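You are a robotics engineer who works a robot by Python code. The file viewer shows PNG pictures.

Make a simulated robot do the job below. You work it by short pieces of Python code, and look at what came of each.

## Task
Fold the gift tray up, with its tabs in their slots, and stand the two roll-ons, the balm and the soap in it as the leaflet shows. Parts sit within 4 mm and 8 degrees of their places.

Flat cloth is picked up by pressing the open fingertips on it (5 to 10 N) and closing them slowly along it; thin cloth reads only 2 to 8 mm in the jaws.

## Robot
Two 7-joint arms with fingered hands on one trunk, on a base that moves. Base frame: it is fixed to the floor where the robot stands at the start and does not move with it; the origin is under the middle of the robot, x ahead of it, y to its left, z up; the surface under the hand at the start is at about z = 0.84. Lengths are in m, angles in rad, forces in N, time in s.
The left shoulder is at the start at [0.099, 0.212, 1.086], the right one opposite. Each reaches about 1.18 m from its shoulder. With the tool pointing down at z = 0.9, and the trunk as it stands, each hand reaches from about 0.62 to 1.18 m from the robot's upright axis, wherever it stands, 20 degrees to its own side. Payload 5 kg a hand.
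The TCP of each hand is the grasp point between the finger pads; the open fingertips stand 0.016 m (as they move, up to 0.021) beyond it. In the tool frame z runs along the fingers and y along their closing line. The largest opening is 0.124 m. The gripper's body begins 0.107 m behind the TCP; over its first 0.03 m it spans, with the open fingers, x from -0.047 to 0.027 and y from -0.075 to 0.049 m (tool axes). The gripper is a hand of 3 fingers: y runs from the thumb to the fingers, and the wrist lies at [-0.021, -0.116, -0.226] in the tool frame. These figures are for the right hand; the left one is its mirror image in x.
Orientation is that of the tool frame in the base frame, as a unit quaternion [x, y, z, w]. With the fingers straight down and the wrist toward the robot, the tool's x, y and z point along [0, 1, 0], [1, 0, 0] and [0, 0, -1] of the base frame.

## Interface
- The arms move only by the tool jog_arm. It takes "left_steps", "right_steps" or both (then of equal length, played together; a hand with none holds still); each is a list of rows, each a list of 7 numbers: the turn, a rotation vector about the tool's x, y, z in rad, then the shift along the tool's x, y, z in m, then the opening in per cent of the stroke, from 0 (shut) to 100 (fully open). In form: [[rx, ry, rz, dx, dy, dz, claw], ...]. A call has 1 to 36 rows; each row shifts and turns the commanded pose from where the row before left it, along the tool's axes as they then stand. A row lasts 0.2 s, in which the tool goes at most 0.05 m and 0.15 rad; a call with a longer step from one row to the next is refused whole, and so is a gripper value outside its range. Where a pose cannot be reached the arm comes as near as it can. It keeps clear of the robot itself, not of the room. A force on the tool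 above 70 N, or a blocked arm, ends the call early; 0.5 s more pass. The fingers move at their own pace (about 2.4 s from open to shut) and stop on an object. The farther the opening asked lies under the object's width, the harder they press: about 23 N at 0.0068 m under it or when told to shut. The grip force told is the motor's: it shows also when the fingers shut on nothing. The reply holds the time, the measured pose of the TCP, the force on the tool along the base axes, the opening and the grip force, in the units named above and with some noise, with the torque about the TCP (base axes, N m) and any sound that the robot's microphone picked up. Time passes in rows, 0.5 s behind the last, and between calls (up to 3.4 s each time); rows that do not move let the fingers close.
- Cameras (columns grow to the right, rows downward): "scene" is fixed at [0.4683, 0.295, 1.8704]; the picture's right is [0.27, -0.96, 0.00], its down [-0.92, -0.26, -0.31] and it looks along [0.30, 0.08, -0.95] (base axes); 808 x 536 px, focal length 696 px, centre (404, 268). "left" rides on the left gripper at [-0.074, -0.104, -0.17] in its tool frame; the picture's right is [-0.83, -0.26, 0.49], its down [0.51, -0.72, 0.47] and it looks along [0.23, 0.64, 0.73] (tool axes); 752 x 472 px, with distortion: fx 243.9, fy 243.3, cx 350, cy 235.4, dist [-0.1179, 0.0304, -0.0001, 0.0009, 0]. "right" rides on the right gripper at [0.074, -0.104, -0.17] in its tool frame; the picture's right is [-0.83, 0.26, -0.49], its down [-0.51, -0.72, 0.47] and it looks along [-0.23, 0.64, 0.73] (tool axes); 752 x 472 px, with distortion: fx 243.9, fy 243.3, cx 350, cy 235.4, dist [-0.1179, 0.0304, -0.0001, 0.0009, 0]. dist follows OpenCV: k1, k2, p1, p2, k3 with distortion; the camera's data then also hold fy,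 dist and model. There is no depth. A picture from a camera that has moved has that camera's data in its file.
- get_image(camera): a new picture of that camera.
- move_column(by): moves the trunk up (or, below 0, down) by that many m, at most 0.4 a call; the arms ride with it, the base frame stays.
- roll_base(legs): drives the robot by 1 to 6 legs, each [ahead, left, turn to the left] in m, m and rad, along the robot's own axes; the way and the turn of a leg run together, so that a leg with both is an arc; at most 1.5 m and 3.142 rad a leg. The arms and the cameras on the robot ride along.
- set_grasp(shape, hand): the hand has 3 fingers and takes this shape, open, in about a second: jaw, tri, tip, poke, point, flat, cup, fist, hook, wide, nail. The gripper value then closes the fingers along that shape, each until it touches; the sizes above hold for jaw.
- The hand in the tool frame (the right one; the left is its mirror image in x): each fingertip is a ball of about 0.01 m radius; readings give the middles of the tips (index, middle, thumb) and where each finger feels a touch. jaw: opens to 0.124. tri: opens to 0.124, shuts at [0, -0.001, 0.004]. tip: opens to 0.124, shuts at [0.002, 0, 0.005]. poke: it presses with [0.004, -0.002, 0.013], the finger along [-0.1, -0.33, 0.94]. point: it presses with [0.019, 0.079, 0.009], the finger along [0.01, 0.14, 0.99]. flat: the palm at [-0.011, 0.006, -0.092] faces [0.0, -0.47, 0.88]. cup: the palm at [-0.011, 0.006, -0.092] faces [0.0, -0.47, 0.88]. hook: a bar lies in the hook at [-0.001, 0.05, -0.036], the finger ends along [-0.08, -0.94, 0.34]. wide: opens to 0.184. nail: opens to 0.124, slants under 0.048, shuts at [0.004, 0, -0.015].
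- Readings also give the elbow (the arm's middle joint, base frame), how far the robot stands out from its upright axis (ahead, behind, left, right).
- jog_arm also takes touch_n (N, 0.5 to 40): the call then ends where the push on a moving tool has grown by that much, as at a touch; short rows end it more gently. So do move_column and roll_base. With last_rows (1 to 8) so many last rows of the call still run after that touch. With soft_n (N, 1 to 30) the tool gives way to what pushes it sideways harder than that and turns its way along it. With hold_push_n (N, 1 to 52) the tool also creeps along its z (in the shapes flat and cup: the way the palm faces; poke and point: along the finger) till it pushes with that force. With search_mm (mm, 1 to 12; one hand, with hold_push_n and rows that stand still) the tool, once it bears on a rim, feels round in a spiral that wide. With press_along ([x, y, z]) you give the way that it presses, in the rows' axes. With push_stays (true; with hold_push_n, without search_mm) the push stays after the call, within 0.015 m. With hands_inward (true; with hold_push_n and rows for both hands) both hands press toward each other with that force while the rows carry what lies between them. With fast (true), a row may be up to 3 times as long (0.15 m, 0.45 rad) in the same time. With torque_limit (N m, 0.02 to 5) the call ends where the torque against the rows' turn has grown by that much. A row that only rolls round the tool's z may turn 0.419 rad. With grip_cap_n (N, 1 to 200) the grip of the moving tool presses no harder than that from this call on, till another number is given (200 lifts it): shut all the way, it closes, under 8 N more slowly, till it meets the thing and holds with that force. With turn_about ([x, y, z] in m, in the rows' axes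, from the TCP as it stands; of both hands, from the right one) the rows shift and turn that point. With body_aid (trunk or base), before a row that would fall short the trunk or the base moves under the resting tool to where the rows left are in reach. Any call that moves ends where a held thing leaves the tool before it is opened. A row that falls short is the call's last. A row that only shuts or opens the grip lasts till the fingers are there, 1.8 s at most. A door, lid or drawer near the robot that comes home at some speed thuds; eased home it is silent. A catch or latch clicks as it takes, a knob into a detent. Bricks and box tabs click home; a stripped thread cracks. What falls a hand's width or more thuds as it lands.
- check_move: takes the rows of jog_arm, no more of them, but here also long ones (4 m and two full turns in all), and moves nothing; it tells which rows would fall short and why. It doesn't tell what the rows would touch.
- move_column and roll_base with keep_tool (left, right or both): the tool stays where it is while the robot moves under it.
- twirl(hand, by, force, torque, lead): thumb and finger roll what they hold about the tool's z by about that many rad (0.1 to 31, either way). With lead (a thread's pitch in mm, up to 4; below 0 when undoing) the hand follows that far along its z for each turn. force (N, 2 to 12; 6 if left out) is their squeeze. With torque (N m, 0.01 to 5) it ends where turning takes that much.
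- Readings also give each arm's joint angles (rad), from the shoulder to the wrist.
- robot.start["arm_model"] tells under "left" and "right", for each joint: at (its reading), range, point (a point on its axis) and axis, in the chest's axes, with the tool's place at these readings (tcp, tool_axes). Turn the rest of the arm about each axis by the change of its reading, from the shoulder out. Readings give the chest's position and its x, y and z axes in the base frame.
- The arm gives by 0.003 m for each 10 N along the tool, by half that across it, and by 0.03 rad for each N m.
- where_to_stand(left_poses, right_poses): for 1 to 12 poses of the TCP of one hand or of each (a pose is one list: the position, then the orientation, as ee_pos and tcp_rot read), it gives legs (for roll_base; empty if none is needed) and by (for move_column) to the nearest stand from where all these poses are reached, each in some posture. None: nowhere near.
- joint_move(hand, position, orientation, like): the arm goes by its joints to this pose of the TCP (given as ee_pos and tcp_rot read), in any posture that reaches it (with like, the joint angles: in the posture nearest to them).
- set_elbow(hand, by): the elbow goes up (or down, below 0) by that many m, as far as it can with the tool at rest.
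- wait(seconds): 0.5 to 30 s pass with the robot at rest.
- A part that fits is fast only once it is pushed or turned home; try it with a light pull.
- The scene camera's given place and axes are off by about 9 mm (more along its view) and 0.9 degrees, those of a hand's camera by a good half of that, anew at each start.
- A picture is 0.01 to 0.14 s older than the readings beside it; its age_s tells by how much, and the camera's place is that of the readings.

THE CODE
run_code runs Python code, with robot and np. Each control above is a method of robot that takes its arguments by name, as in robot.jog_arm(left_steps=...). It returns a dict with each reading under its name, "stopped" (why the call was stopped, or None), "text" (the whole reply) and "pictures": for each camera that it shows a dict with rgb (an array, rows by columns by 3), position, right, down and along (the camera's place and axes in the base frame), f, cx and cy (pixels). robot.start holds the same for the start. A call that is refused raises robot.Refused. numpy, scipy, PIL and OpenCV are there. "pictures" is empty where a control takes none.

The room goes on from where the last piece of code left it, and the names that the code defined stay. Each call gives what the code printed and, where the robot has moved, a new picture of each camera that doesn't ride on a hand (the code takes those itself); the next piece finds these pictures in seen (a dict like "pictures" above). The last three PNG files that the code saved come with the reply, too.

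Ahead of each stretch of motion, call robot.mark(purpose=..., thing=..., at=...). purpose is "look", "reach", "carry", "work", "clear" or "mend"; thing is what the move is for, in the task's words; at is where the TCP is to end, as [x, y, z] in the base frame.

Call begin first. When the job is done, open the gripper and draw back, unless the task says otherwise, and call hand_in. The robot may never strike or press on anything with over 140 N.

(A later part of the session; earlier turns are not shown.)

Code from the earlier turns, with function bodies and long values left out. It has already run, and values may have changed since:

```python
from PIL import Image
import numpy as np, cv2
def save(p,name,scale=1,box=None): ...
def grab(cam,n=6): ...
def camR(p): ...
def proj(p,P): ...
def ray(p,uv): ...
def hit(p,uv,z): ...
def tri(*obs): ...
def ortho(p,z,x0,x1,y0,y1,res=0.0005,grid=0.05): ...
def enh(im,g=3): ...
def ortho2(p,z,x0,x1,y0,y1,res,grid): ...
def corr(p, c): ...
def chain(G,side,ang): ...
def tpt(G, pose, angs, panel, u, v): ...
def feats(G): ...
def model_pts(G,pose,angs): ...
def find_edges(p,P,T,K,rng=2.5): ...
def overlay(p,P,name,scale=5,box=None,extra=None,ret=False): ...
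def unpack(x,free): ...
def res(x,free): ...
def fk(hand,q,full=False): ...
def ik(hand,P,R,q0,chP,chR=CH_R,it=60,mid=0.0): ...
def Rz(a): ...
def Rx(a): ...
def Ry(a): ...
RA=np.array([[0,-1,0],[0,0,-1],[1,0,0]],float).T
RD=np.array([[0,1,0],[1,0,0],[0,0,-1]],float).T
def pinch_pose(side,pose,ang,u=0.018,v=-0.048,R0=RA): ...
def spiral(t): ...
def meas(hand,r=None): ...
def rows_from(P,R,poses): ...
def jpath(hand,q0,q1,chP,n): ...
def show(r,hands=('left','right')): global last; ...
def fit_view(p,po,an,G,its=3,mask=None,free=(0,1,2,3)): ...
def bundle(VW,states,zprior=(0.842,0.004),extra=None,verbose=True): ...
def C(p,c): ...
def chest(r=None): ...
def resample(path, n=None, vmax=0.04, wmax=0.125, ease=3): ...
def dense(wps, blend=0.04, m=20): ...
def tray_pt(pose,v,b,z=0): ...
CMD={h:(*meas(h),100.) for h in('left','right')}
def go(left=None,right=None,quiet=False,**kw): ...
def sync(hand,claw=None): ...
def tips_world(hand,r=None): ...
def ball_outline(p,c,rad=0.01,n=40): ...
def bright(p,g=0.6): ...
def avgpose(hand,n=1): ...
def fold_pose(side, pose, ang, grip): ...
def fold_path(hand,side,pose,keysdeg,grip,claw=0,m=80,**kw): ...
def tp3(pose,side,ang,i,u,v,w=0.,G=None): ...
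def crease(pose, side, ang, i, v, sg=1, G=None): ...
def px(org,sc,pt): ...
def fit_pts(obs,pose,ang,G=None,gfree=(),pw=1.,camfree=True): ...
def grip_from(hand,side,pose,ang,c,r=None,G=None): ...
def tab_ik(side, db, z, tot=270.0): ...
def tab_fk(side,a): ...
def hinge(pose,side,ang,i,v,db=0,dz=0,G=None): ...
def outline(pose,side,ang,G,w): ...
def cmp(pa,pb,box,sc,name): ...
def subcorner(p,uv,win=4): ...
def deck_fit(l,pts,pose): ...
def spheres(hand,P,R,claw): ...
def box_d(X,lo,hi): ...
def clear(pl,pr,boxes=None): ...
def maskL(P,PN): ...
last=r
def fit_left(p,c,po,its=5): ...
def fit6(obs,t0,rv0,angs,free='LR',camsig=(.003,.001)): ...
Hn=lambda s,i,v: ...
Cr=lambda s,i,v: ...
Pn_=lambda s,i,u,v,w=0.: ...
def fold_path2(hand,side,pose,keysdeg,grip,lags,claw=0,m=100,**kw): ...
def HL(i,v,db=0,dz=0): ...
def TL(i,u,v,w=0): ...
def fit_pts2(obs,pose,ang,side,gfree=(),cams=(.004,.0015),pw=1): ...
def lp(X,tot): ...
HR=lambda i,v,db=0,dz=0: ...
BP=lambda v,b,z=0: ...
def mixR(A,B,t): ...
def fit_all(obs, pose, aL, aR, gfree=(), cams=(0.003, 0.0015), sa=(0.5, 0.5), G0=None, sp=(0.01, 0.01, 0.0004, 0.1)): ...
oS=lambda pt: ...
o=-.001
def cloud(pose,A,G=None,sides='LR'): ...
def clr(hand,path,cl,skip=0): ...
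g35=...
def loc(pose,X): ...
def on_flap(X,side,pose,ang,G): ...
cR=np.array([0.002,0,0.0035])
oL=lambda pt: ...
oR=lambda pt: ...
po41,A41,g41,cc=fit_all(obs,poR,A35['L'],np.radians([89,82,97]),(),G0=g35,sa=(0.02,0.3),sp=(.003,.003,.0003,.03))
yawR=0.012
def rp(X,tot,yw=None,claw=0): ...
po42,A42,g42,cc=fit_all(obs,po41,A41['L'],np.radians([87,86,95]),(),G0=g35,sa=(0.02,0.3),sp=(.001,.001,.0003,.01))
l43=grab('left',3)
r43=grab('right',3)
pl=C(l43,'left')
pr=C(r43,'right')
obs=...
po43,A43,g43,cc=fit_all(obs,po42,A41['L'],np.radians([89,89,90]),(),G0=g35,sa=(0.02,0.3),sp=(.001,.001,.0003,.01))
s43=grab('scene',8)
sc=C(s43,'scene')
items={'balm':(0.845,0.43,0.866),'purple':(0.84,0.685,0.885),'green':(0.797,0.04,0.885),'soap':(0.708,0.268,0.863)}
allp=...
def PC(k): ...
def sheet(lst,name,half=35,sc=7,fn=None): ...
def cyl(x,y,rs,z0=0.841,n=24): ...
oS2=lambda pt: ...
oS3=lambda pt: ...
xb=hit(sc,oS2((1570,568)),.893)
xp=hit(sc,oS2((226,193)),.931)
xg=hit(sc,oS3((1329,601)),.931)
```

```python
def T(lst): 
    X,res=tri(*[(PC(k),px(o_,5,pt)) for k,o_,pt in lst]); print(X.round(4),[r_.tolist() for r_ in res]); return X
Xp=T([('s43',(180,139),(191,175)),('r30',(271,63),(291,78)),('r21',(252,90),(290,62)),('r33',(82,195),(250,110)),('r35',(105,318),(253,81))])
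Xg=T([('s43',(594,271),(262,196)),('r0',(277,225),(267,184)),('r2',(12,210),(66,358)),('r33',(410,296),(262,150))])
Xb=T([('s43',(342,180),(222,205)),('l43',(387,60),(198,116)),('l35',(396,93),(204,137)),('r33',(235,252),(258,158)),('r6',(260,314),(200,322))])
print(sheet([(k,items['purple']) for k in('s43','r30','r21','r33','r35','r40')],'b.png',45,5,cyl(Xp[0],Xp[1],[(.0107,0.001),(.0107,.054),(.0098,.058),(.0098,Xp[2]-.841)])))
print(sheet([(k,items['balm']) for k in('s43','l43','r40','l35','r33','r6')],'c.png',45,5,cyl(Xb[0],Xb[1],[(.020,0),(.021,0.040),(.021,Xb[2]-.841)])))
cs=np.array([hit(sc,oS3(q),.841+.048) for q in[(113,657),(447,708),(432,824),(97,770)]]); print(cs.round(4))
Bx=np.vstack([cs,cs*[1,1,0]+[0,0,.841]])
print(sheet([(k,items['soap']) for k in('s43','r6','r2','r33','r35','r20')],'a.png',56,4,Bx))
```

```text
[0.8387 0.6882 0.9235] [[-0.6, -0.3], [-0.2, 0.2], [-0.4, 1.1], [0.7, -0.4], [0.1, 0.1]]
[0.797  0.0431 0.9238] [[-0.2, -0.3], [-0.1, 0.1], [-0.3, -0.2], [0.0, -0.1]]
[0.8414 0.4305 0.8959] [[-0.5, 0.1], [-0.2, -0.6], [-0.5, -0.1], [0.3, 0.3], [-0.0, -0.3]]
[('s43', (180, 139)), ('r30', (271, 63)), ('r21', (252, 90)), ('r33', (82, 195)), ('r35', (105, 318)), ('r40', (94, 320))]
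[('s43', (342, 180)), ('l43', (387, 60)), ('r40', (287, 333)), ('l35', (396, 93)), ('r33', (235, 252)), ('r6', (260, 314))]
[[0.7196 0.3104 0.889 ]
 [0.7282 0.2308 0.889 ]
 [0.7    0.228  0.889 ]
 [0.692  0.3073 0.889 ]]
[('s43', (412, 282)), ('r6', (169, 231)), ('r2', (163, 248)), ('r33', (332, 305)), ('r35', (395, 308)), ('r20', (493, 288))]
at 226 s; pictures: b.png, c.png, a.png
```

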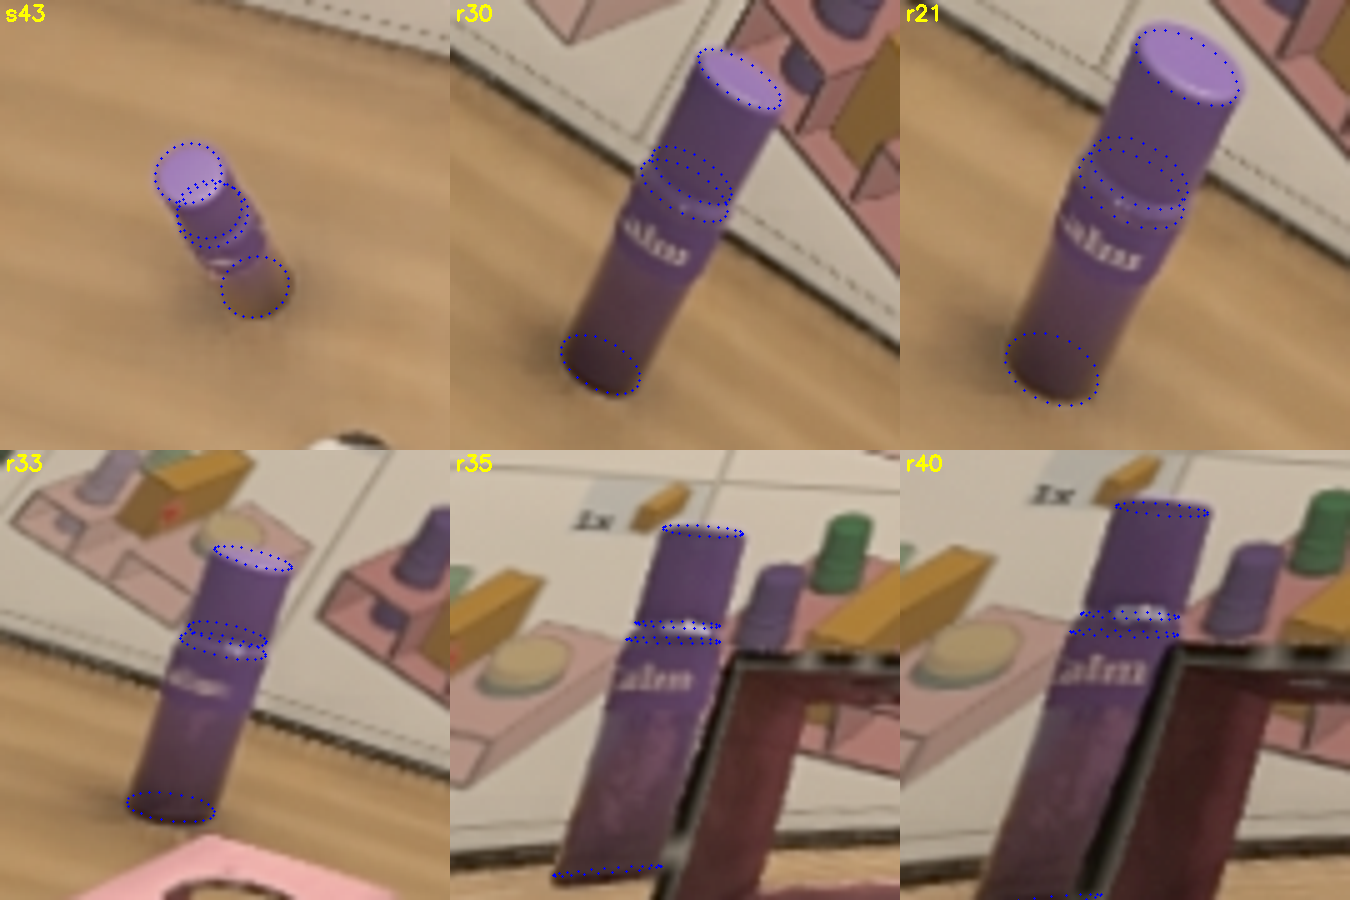

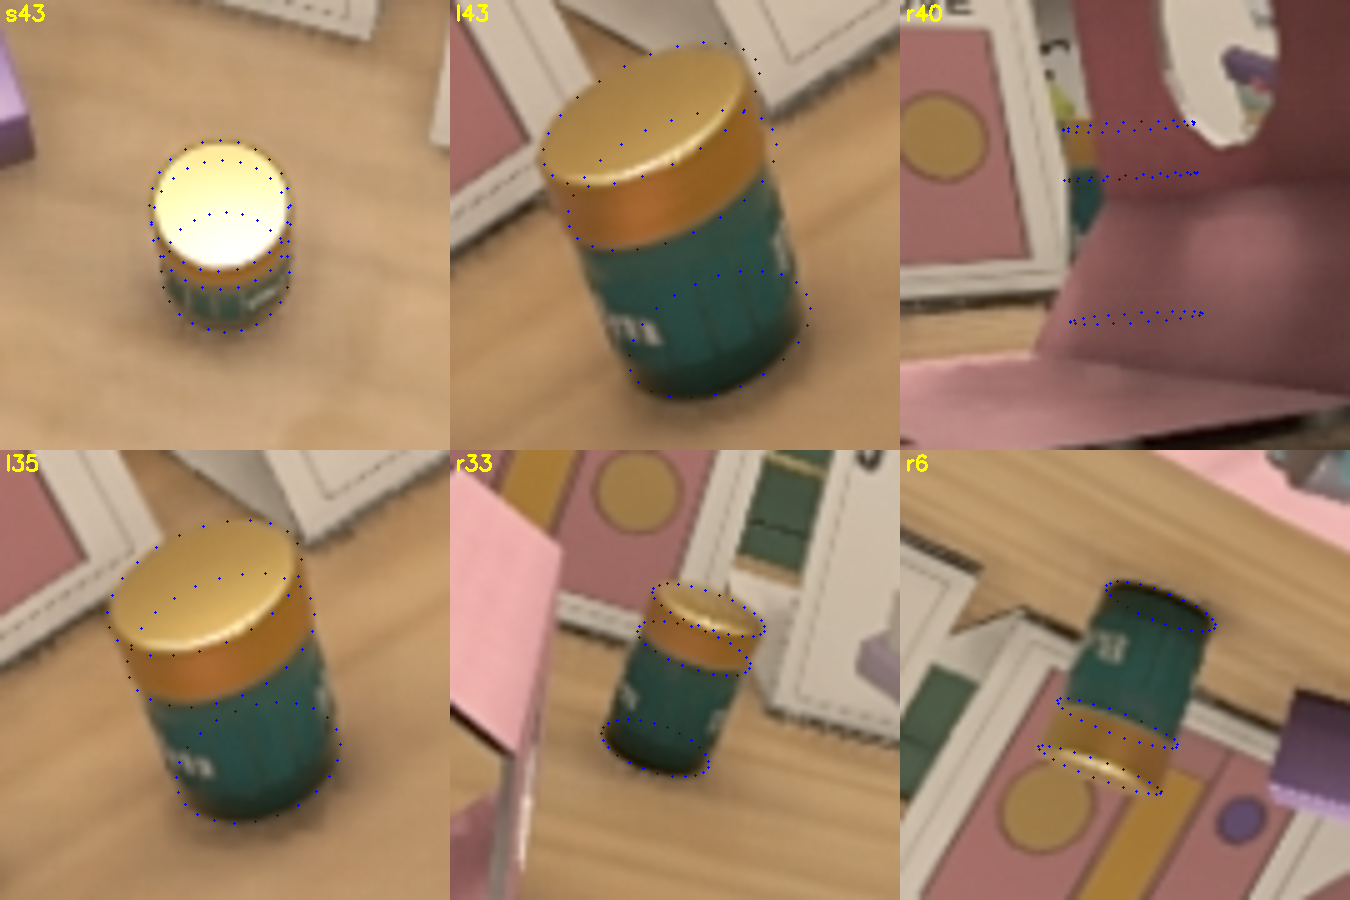

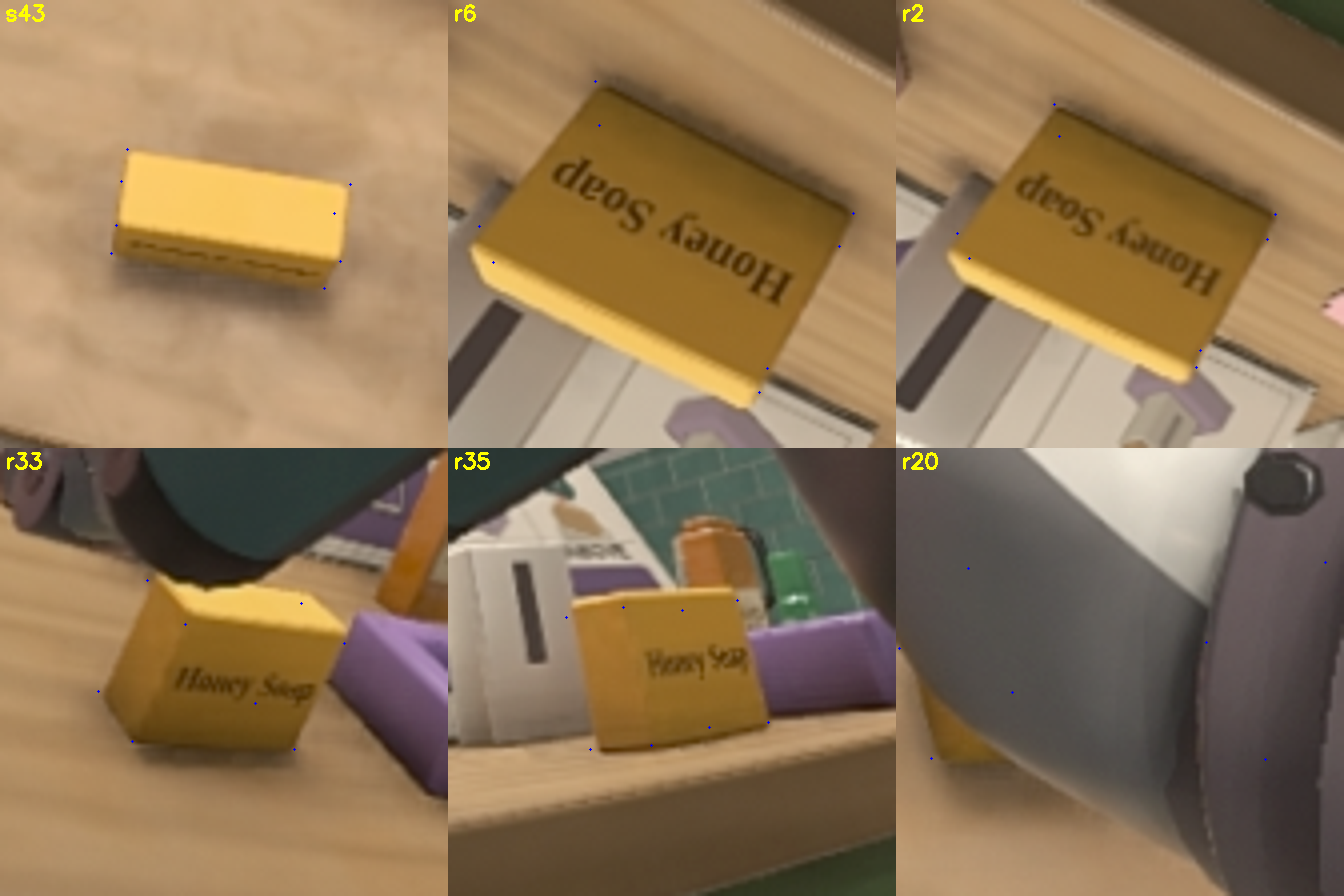

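```python
ex=Rz(0.008)@np.array([1,0,0])
Pl,Rl,_=CMD['left']; P0,R0,_=CMD['right']; X0=P0+R0@cR
ts=np.cumsum([1,2,3,3,3,2,1])/15
def rp2(X,pitch,claw): 
    R=Rz(yawR)@Rx(-np.radians(269))@RA@Ry(np.radians(pitch)); return (X-R@cR,R,claw)
PL=[(Pl+ex*0.022*t,Rl,21) for t in ts]; PR=[rp2(X0+ex*0.022*t+[0,0,0.0005*t],6+5*t,0) for t in ts]
X1=X0+ex*0.022+[0,0,0.0005]
op=[rp2(X1+d,11,c_) for d,c_ in [([0,0,0.0005],9),([0,0,0.0012],12),([-0.002,0,0.0018],12),([-0.009,0,0.002],12),([-0.022,0,0.003],12),([-0.036,0,0.005],12),([-0.044,-0.001,0.008],12)]]
clear(PL,PR+op)
robot.mark(purpose='carry',thing='gift tray (further onto the table)',at=PR[-1][0].tolist())
r=go(left=PL,right=PR)
if not r['stopped']:
    robot.mark(purpose='clear',thing='gift tray, right flap',at=op[-1][0].tolist())
    r=go(right=op)
l44=grab('left',3); r44=grab('right',3)
save(bright(l44,.7),'a.png',2); save(bright(r44,.55),'b.png',7,(240,170,400,380))
```

```text
hands [18, 18, 18, 18, 18, 18, 18, 16, 16, 17, 24, 35, 48, 54]
L [3, 3, 3, 3, 3, 3, 3, 3, 3, 3, 3, 3, 3, 3]
R [2, 2, 2, 3, 3, 3, 3, 3, 4, 5, 5, 6, 8, 11]
t 227.4 stopped: None
left pos [0.7333, 0.5823, 0.8582] rot [0.701, 0.713, 0.0, -0.001] F [1.3, 1.5, 12.4] T [-0.06, 0.08, 0.01] open 0.0255 grip 0.1
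   tips [[-0.0023, 0.0201, 0.0044], [0.0121, -0.0056, -0.058], [-0.0001, -0.02, 0.003]] q [1.908, 0.414, -1.121, 1.452, 0.74, -1.456, 0.899]
right pos [0.6497, 0.563, 0.859] rot [-0.001, 0.77, 0.01, 0.638] F [-3.7, -1.5, 1.8] T [0.06, -0.05, 0.0] open 0.004 grip 22.8
   tips [[0.0043, 0.008, 0.0043], [-0.0117, -0.0031, -0.0706], [0.0, -0.0097, 0.0015]] q [2.129, 0.716, -1.855, 1.962, -0.344, -0.614, 0.419]
  > left_touch: [[-0.0061, 0.0218, 0.0151], -, [-0.0037, -0.0242, 0.015]]
  > right_touch: [[0.005, 0.0026, 0.0038], -, [-0.0002, -0.0007, 0.0022]]
  > left joints allow a turn about the tool's z of: [2.094, -2.094]
  > right joints allow a turn about the tool's z of: [4.363, -3.84]
left off by mm [ 0.3 -1.5 -2.3] deg [ 0.08  0.08 -0.07]
right off by mm [-3.3 -0.5  0.6] deg [-0.19 -0.3   0.13]
t 230.5 stopped: None
right pos [0.6069, 0.561, 0.8664] rot [-0.001, 0.772, 0.011, 0.636] F [-0.1, 0.5, -1.1] T [0.02, -0.02, 0.04] open 0.0151 grip 0.1
   tips [[0.0018, 0.0183, 0.0053], [-0.0123, -0.004, -0.0569], [0.0003, -0.0178, 0.0029]] q [2.143, 0.754, -1.871, 2.079, -0.312, -0.689, 0.38]
  > left_touch: [[-0.0059, 0.0217, 0.0157], -, [-0.0038, -0.0236, 0.0149]]
  > right joints allow a turn about the tool's z of: [4.363, -3.665]
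right off by mm [-2.1 -1.5  0. ] deg [-0.1   0.03  0.2 ]
at 231 s; pictures: scene, a.png, b.png
```

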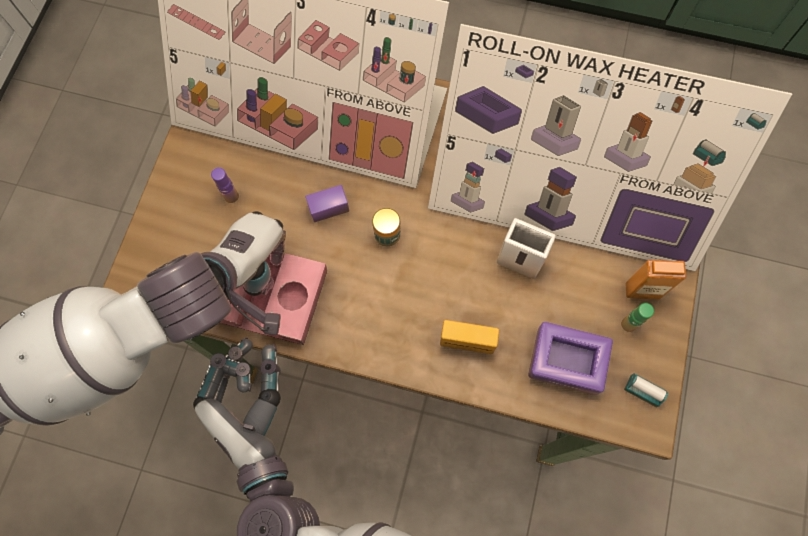

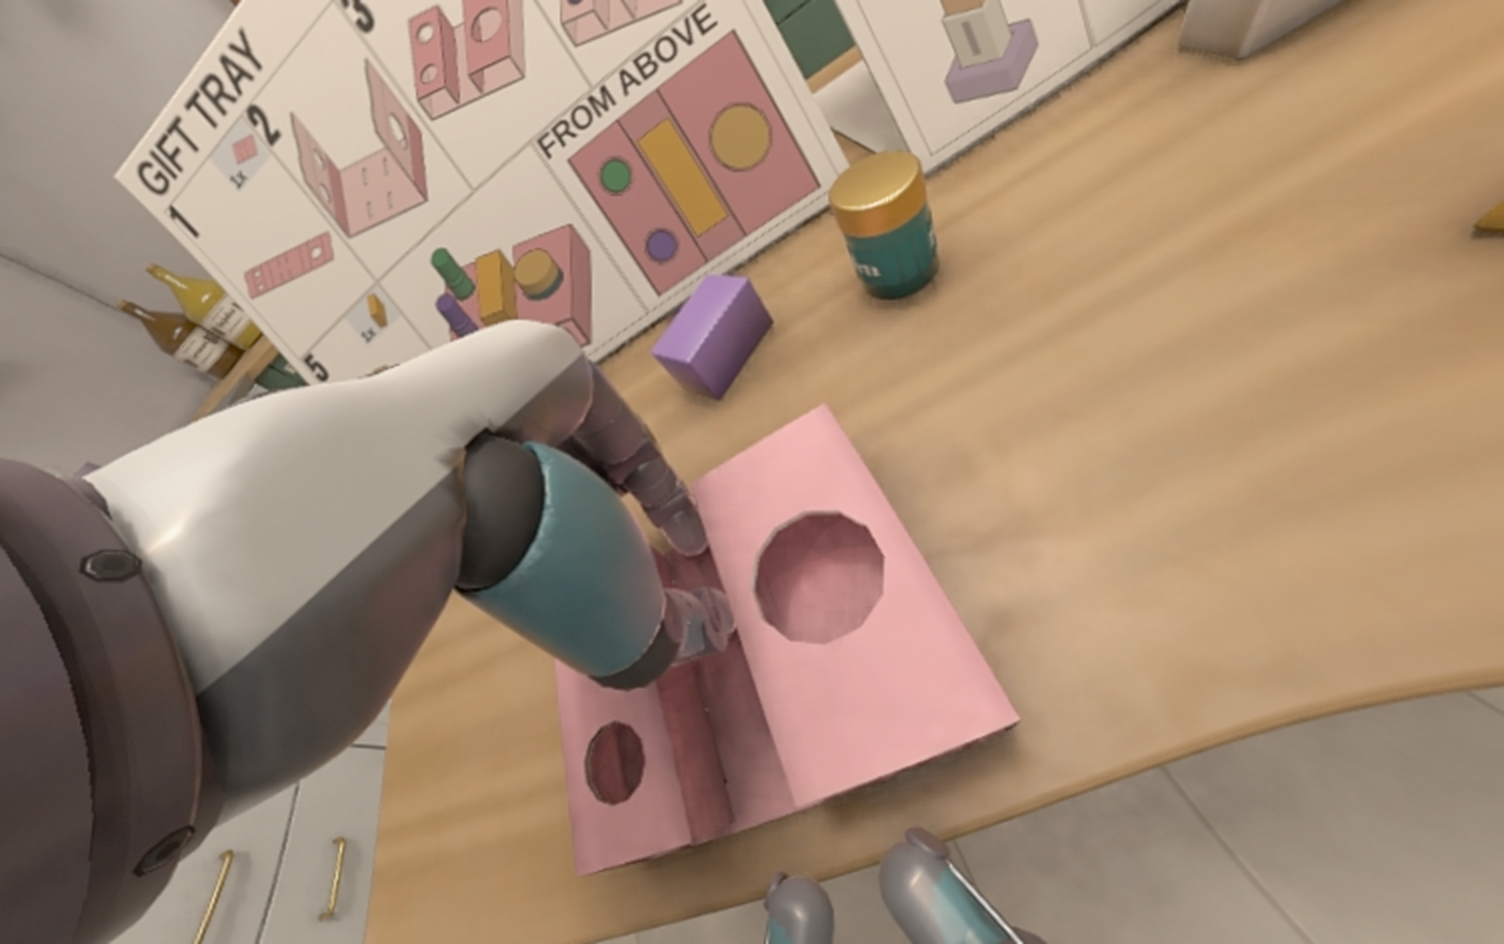

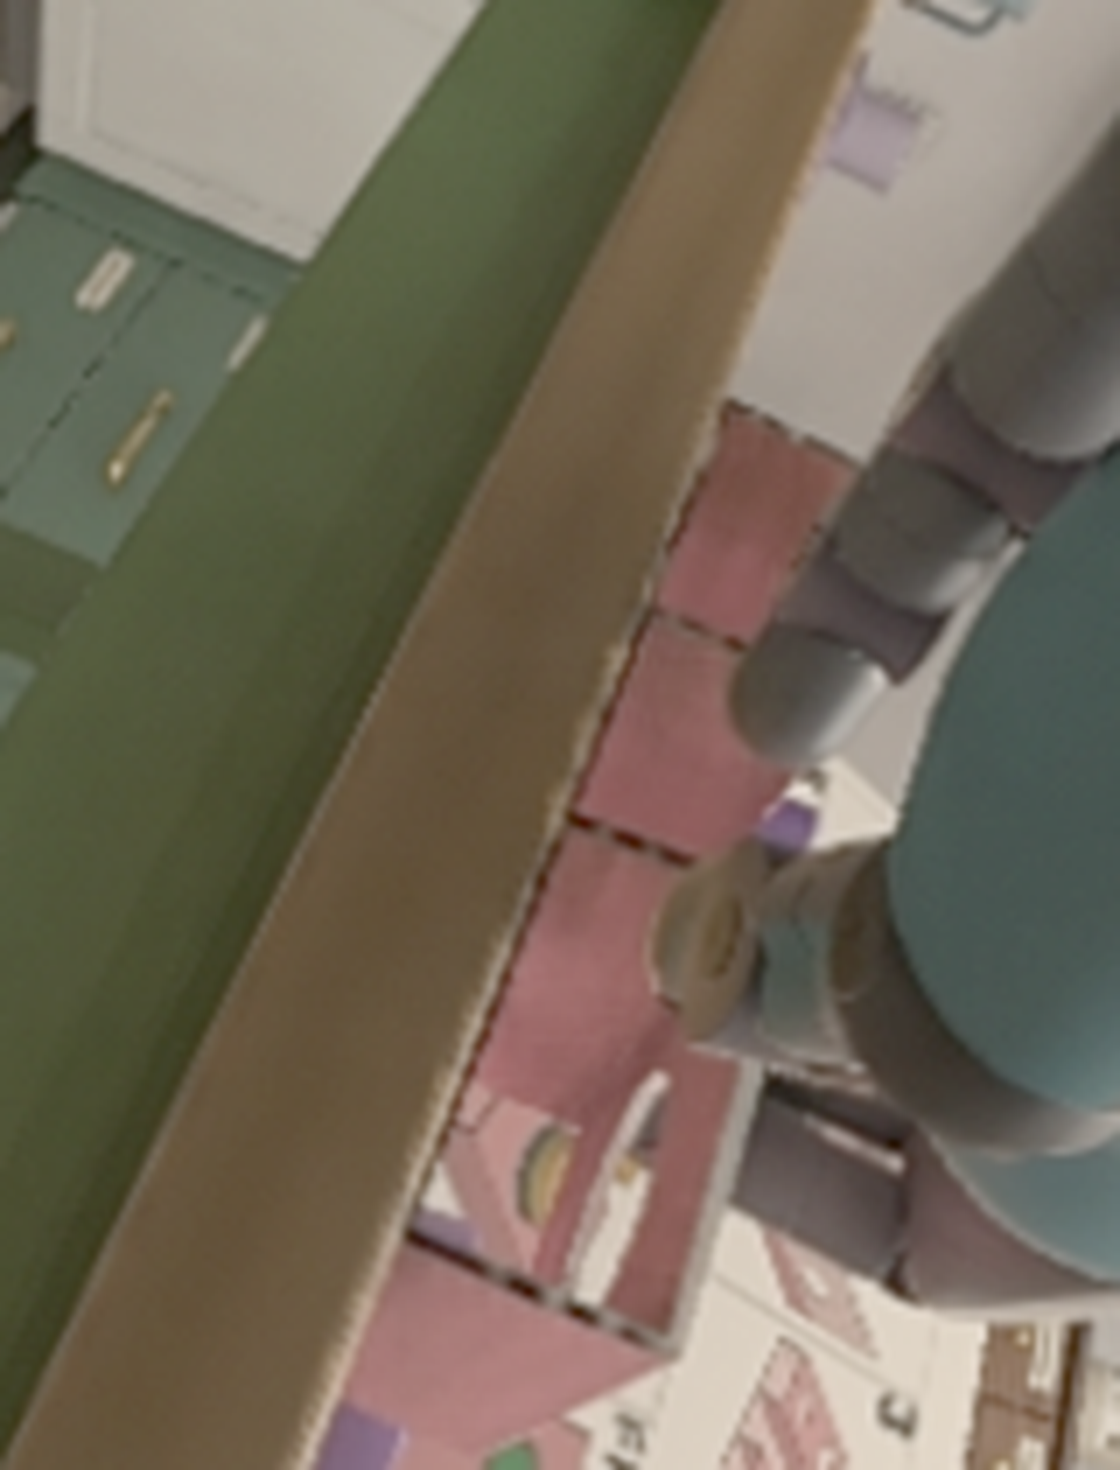

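```python
poT=np.array([0.700,0.573,0.8422,0.0]); AT={'L':np.radians([92.8,87.5,93.5]),'R':np.radians([88,91.5,90])}
CL=cloud(poT,AT,g35)
BOX={'table':([0.618,-0.05,0.76],[1.1,0.83,0.841]),'capbox':([0.825,0.49,0.84],[0.90,0.575,0.875]),'leaf1':([0.93,0.40,0.84],[1.1,0.85,1.1]),'leaf2':([0.90,-0.06,0.84],[1.1,0.385,1.1]),
     'sleeve':([0.83,0.18,0.84],[0.885,0.255,0.94]),'heater':([0.672,0.058,0.84],[0.762,0.172,0.882])}
Pl,Rl,_=CMD['left']; Pr,Rr,_=CMD['right']
RWl=Rz(np.radians(-30))@RD
wl=[CMD['left'],(Pl+[0.001,0.001,0.06],Rl,21),((0.735,0.62,0.955),mixR(Rl,RWl,0.2),24),((0.73,0.73,0.955),RWl,28)]
RB=Rz(np.radians(20))@RD; cB=np.array([0.001,-0.0005,0.005])
Pb=np.array([Xb[0],Xb[1],0.8905])-RB@cB
wr=[CMD['right'],((0.60,0.53,0.90),mixR(Rr,RB,0.1),15),((0.66,0.45,0.96),mixR(Rr,RB,0.5),30),(Pb+[-0.02,0,0.065],RB,45),(Pb+[0,0,0.032],RB,45)]
PR=resample(dense(wr,0.04),vmax=0.032,wmax=0.12,ease=4); n=len(PR); print(n)
PL=resample(dense(wl,0.03),n=13,ease=4); PL+=[PL[-1]]*(n-13)
clear(PL,PR); print('L-tray',clr('left',PL,CL)); print('R-tray',clr('right',PR,CL))
print(robot.check_move(left_steps=rows_from(*CMD['left'][:2],PL),right_steps=rows_from(*CMD['right'][:2],PR))['text'][:100])
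chP=np.array(last['chest position']); chR=np.array(last['chest axes']).T
q=np.array(last['right_joint angles'])
for p in PR[3::3]+[PR[-1]]:
    q,e=ik('right',p[0],p[1],q,chP,chR); print(q.round(2),round(e,4))
```

```text
19
hands [56, 60, 65, 71, 72, 82, 83, 93, 119, 153, 169, 176, 183, 192, 204, 213, 214, 209, 207]
L [9, 21, 39, 62, 81, 93, 97, 97, 97, 97, 97, 97, 97, 97, 97, 97, 97, 97, 97]
R [17, 28, 41, 51, 60, 69, 77, 85, 91, 95, 96, 96, 93, 84, 76, 47, 25, 17, 13]
L-tray [2, 2, 8, 26, 45, 56, 60, 61, 66, 74, 81, 87, 90, 90, 90, 90, 90, 90, 90]
R-tray [17, 19, 22, 26, 31, 41, 51, 62, 70, 76, 79, 80, 82, 88, 99, 100, 99, 95, 93]
every row is in reach
left fingertips at the last pose, as now bent (base frame): [[0.746, 0.718, 0.
[ 2.26  0.81 -1.85  2.13  0.02 -0.77  0.44] 0.0
[ 2.38  0.82 -1.83  2.05  0.4  -0.8   0.5 ] 0.0
[ 2.46  0.77 -1.82  1.88  0.79 -0.81  0.51] 0.0
[ 2.47  0.66 -1.81  1.57  1.17 -0.83  0.45] 0.0
[ 2.42  0.5  -1.77  1.17  1.53 -0.92  0.32] 0.0
[ 2.36  0.43 -1.75  0.98  1.6  -0.93  0.25] 0.0001
[ 2.36  0.43 -1.75  0.98  1.6  -0.93  0.25] 0.0
at 231 s; pictures: scene
```

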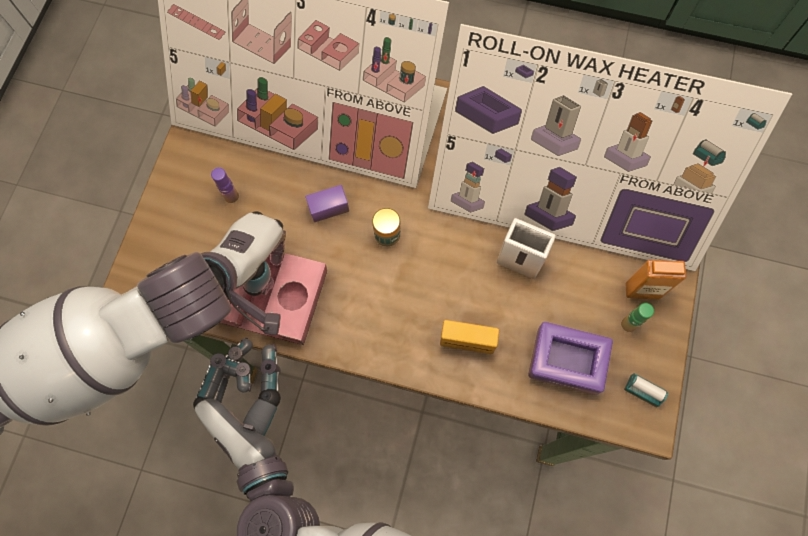

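```python
robot.mark(purpose='reach',thing='balm',at=Pb.tolist())
r=go(left=PL,right=PR)
l45=grab('left',3); r45=grab('right',3); s45=grab('scene',3)
save(bright(l45,.8),'a.png',2); save(bright(r45,.8),'b.png',2); save(s45,'c.png',6,(190,220,350,370))
```

```text
t 235.5 stopped: None
left pos [0.7288, 0.729, 0.9458] rot [0.867, 0.499, 0.002, -0.003] F [0.3, 0.3, -0.1] T [0.0, 0.0, 0.03] open 0.034 grip 0.1
   tips [[-0.001, 0.0252, 0.0056], [0.0112, -0.0036, -0.056], [0.0001, -0.0287, 0.0025]] q [1.95, 0.639, -0.958, 1.407, 1.197, -1.34, 0.106]
right pos [0.8419, 0.4295, 0.9272] rot [0.573, 0.82, -0.001, 0.001] F [-0.6, 0.4, 0.1] T [0.01, 0.0, -0.04] open 0.0552 grip 0.0
   tips [[-0.0002, 0.0381, 0.0054], [-0.0123, -0.004, -0.0569], [-0.0003, -0.0392, 0.0029]] q [2.335, 0.433, -1.691, 0.99, 1.552, -0.953, 0.253]
  > left joints allow a turn about the tool's z of: [1.571, -2.793]
  > right joints allow a turn about the tool's z of: [1.571, -0.698]
left off by mm [-1.2 -1.  -9.2] deg [ 0.41 -0.03 -0.16]
right off by mm [-0.3 -0.2 -0.3] deg [-0.16 -0.03  0.11]
at 235 s; pictures: scene, a.png, b.png, c.png
```

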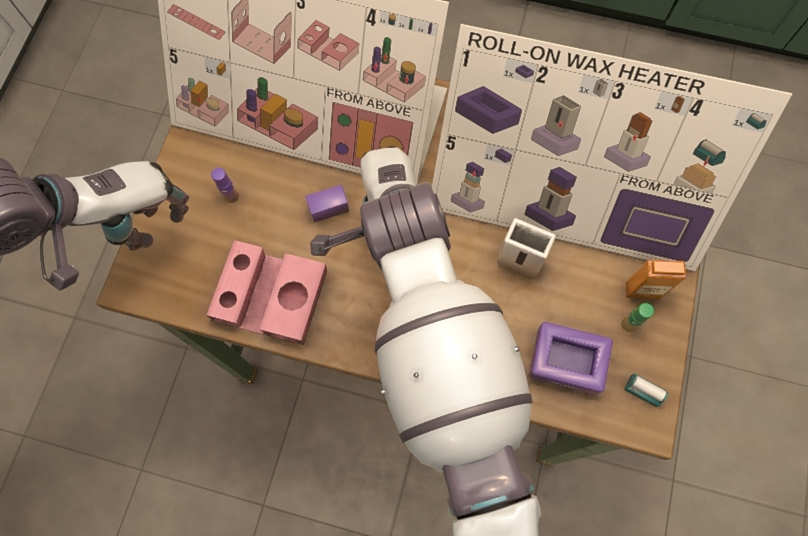

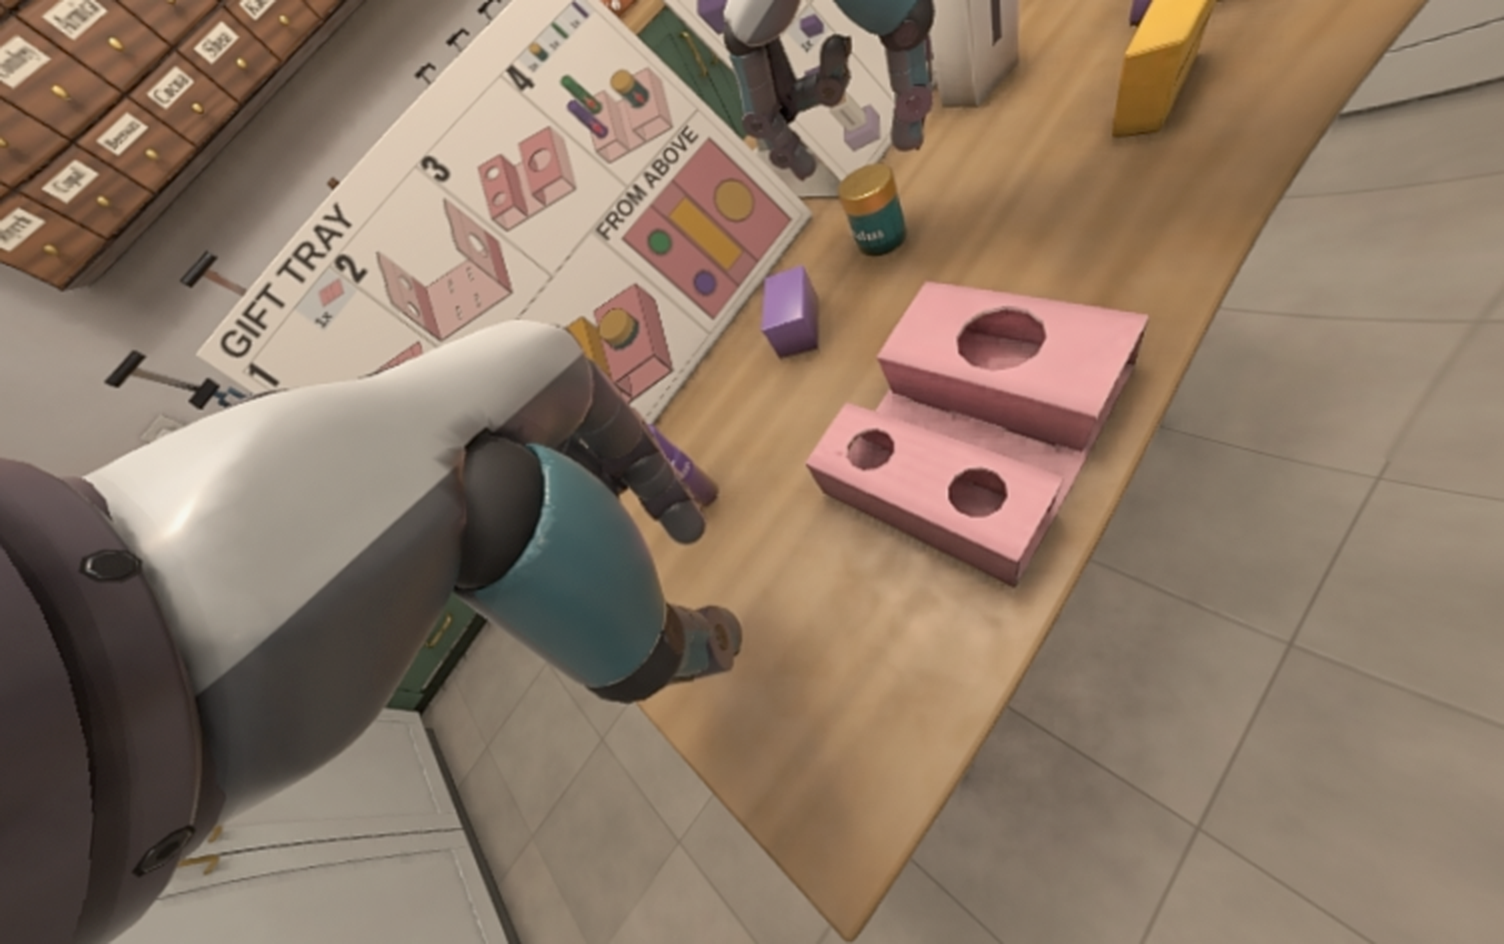

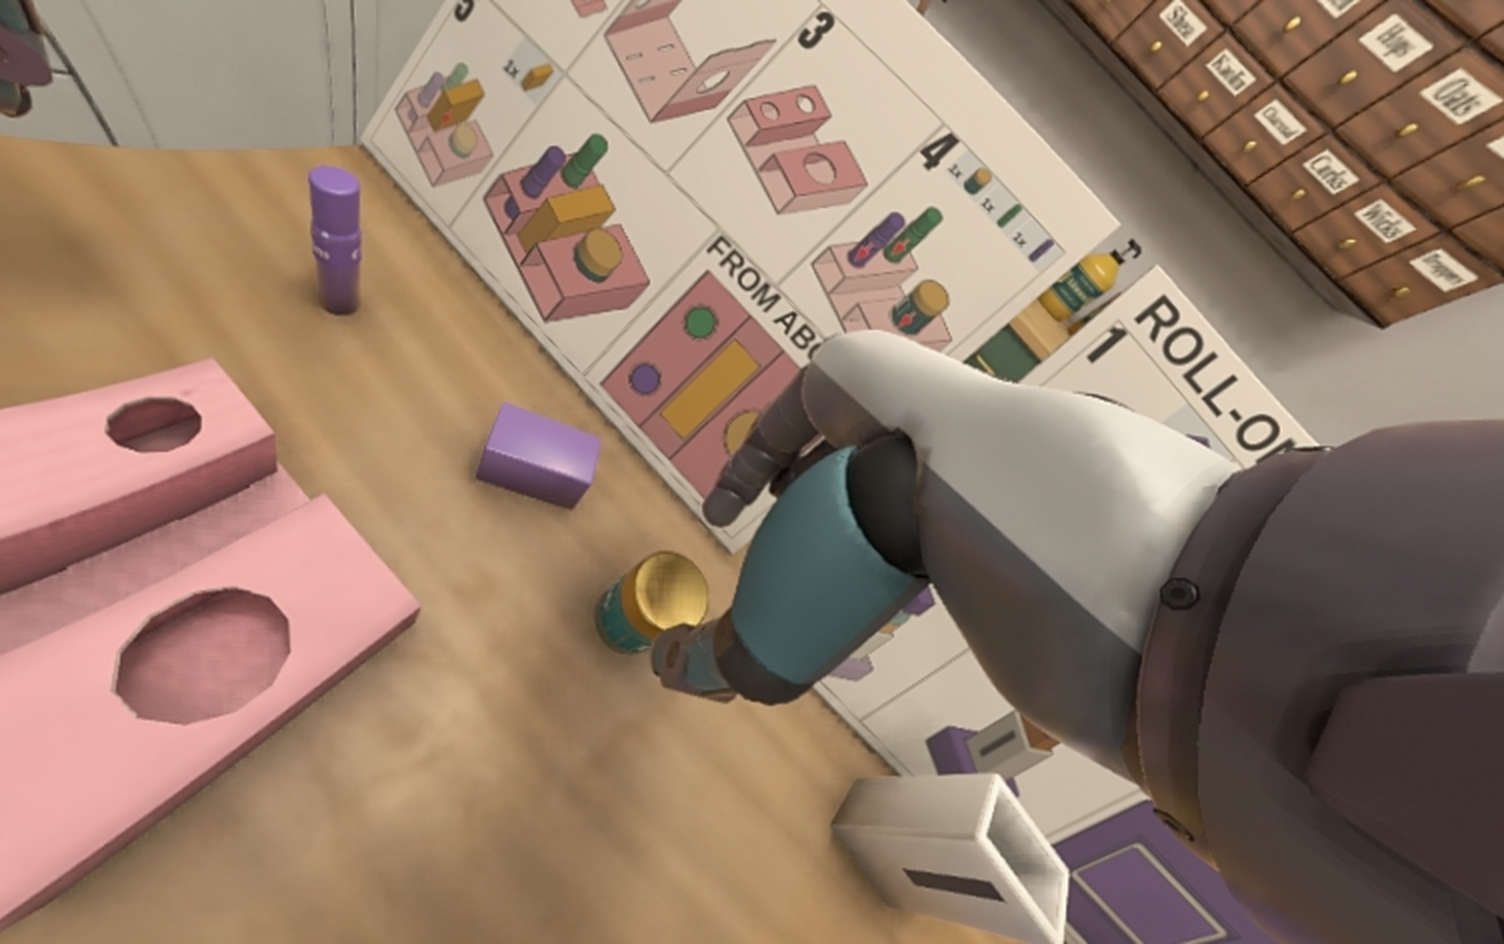

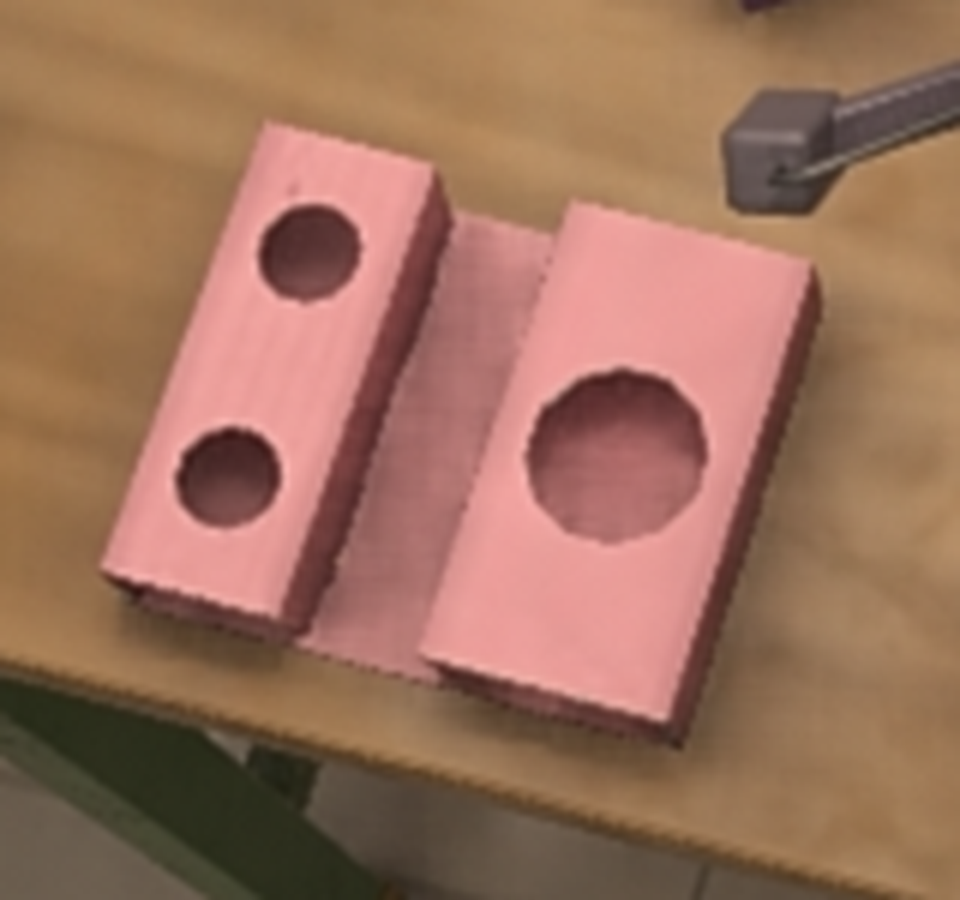

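```python
CMD['left']=(meas('left')[0]+[0.0005,0.0005,0],RWl,28)
pr=C(r45,'right'); pl=C(l45,'left')
overlay(bright(pr,.8),np.vstack([cyl(Xb[0],Xb[1],[(.020,0),(.0206,0.040),(.0206,Xb[2]-.841)]),tips_world('right')]),'a.png',10,(285,235,385,360))
save(bright(pl,.8),'b.png',7,(395,130,585,300)); save(bright(pr,.8),'c.png',5,(0,170,220,380))
```

```text
at 235 s; pictures: a.png, b.png, c.png
```

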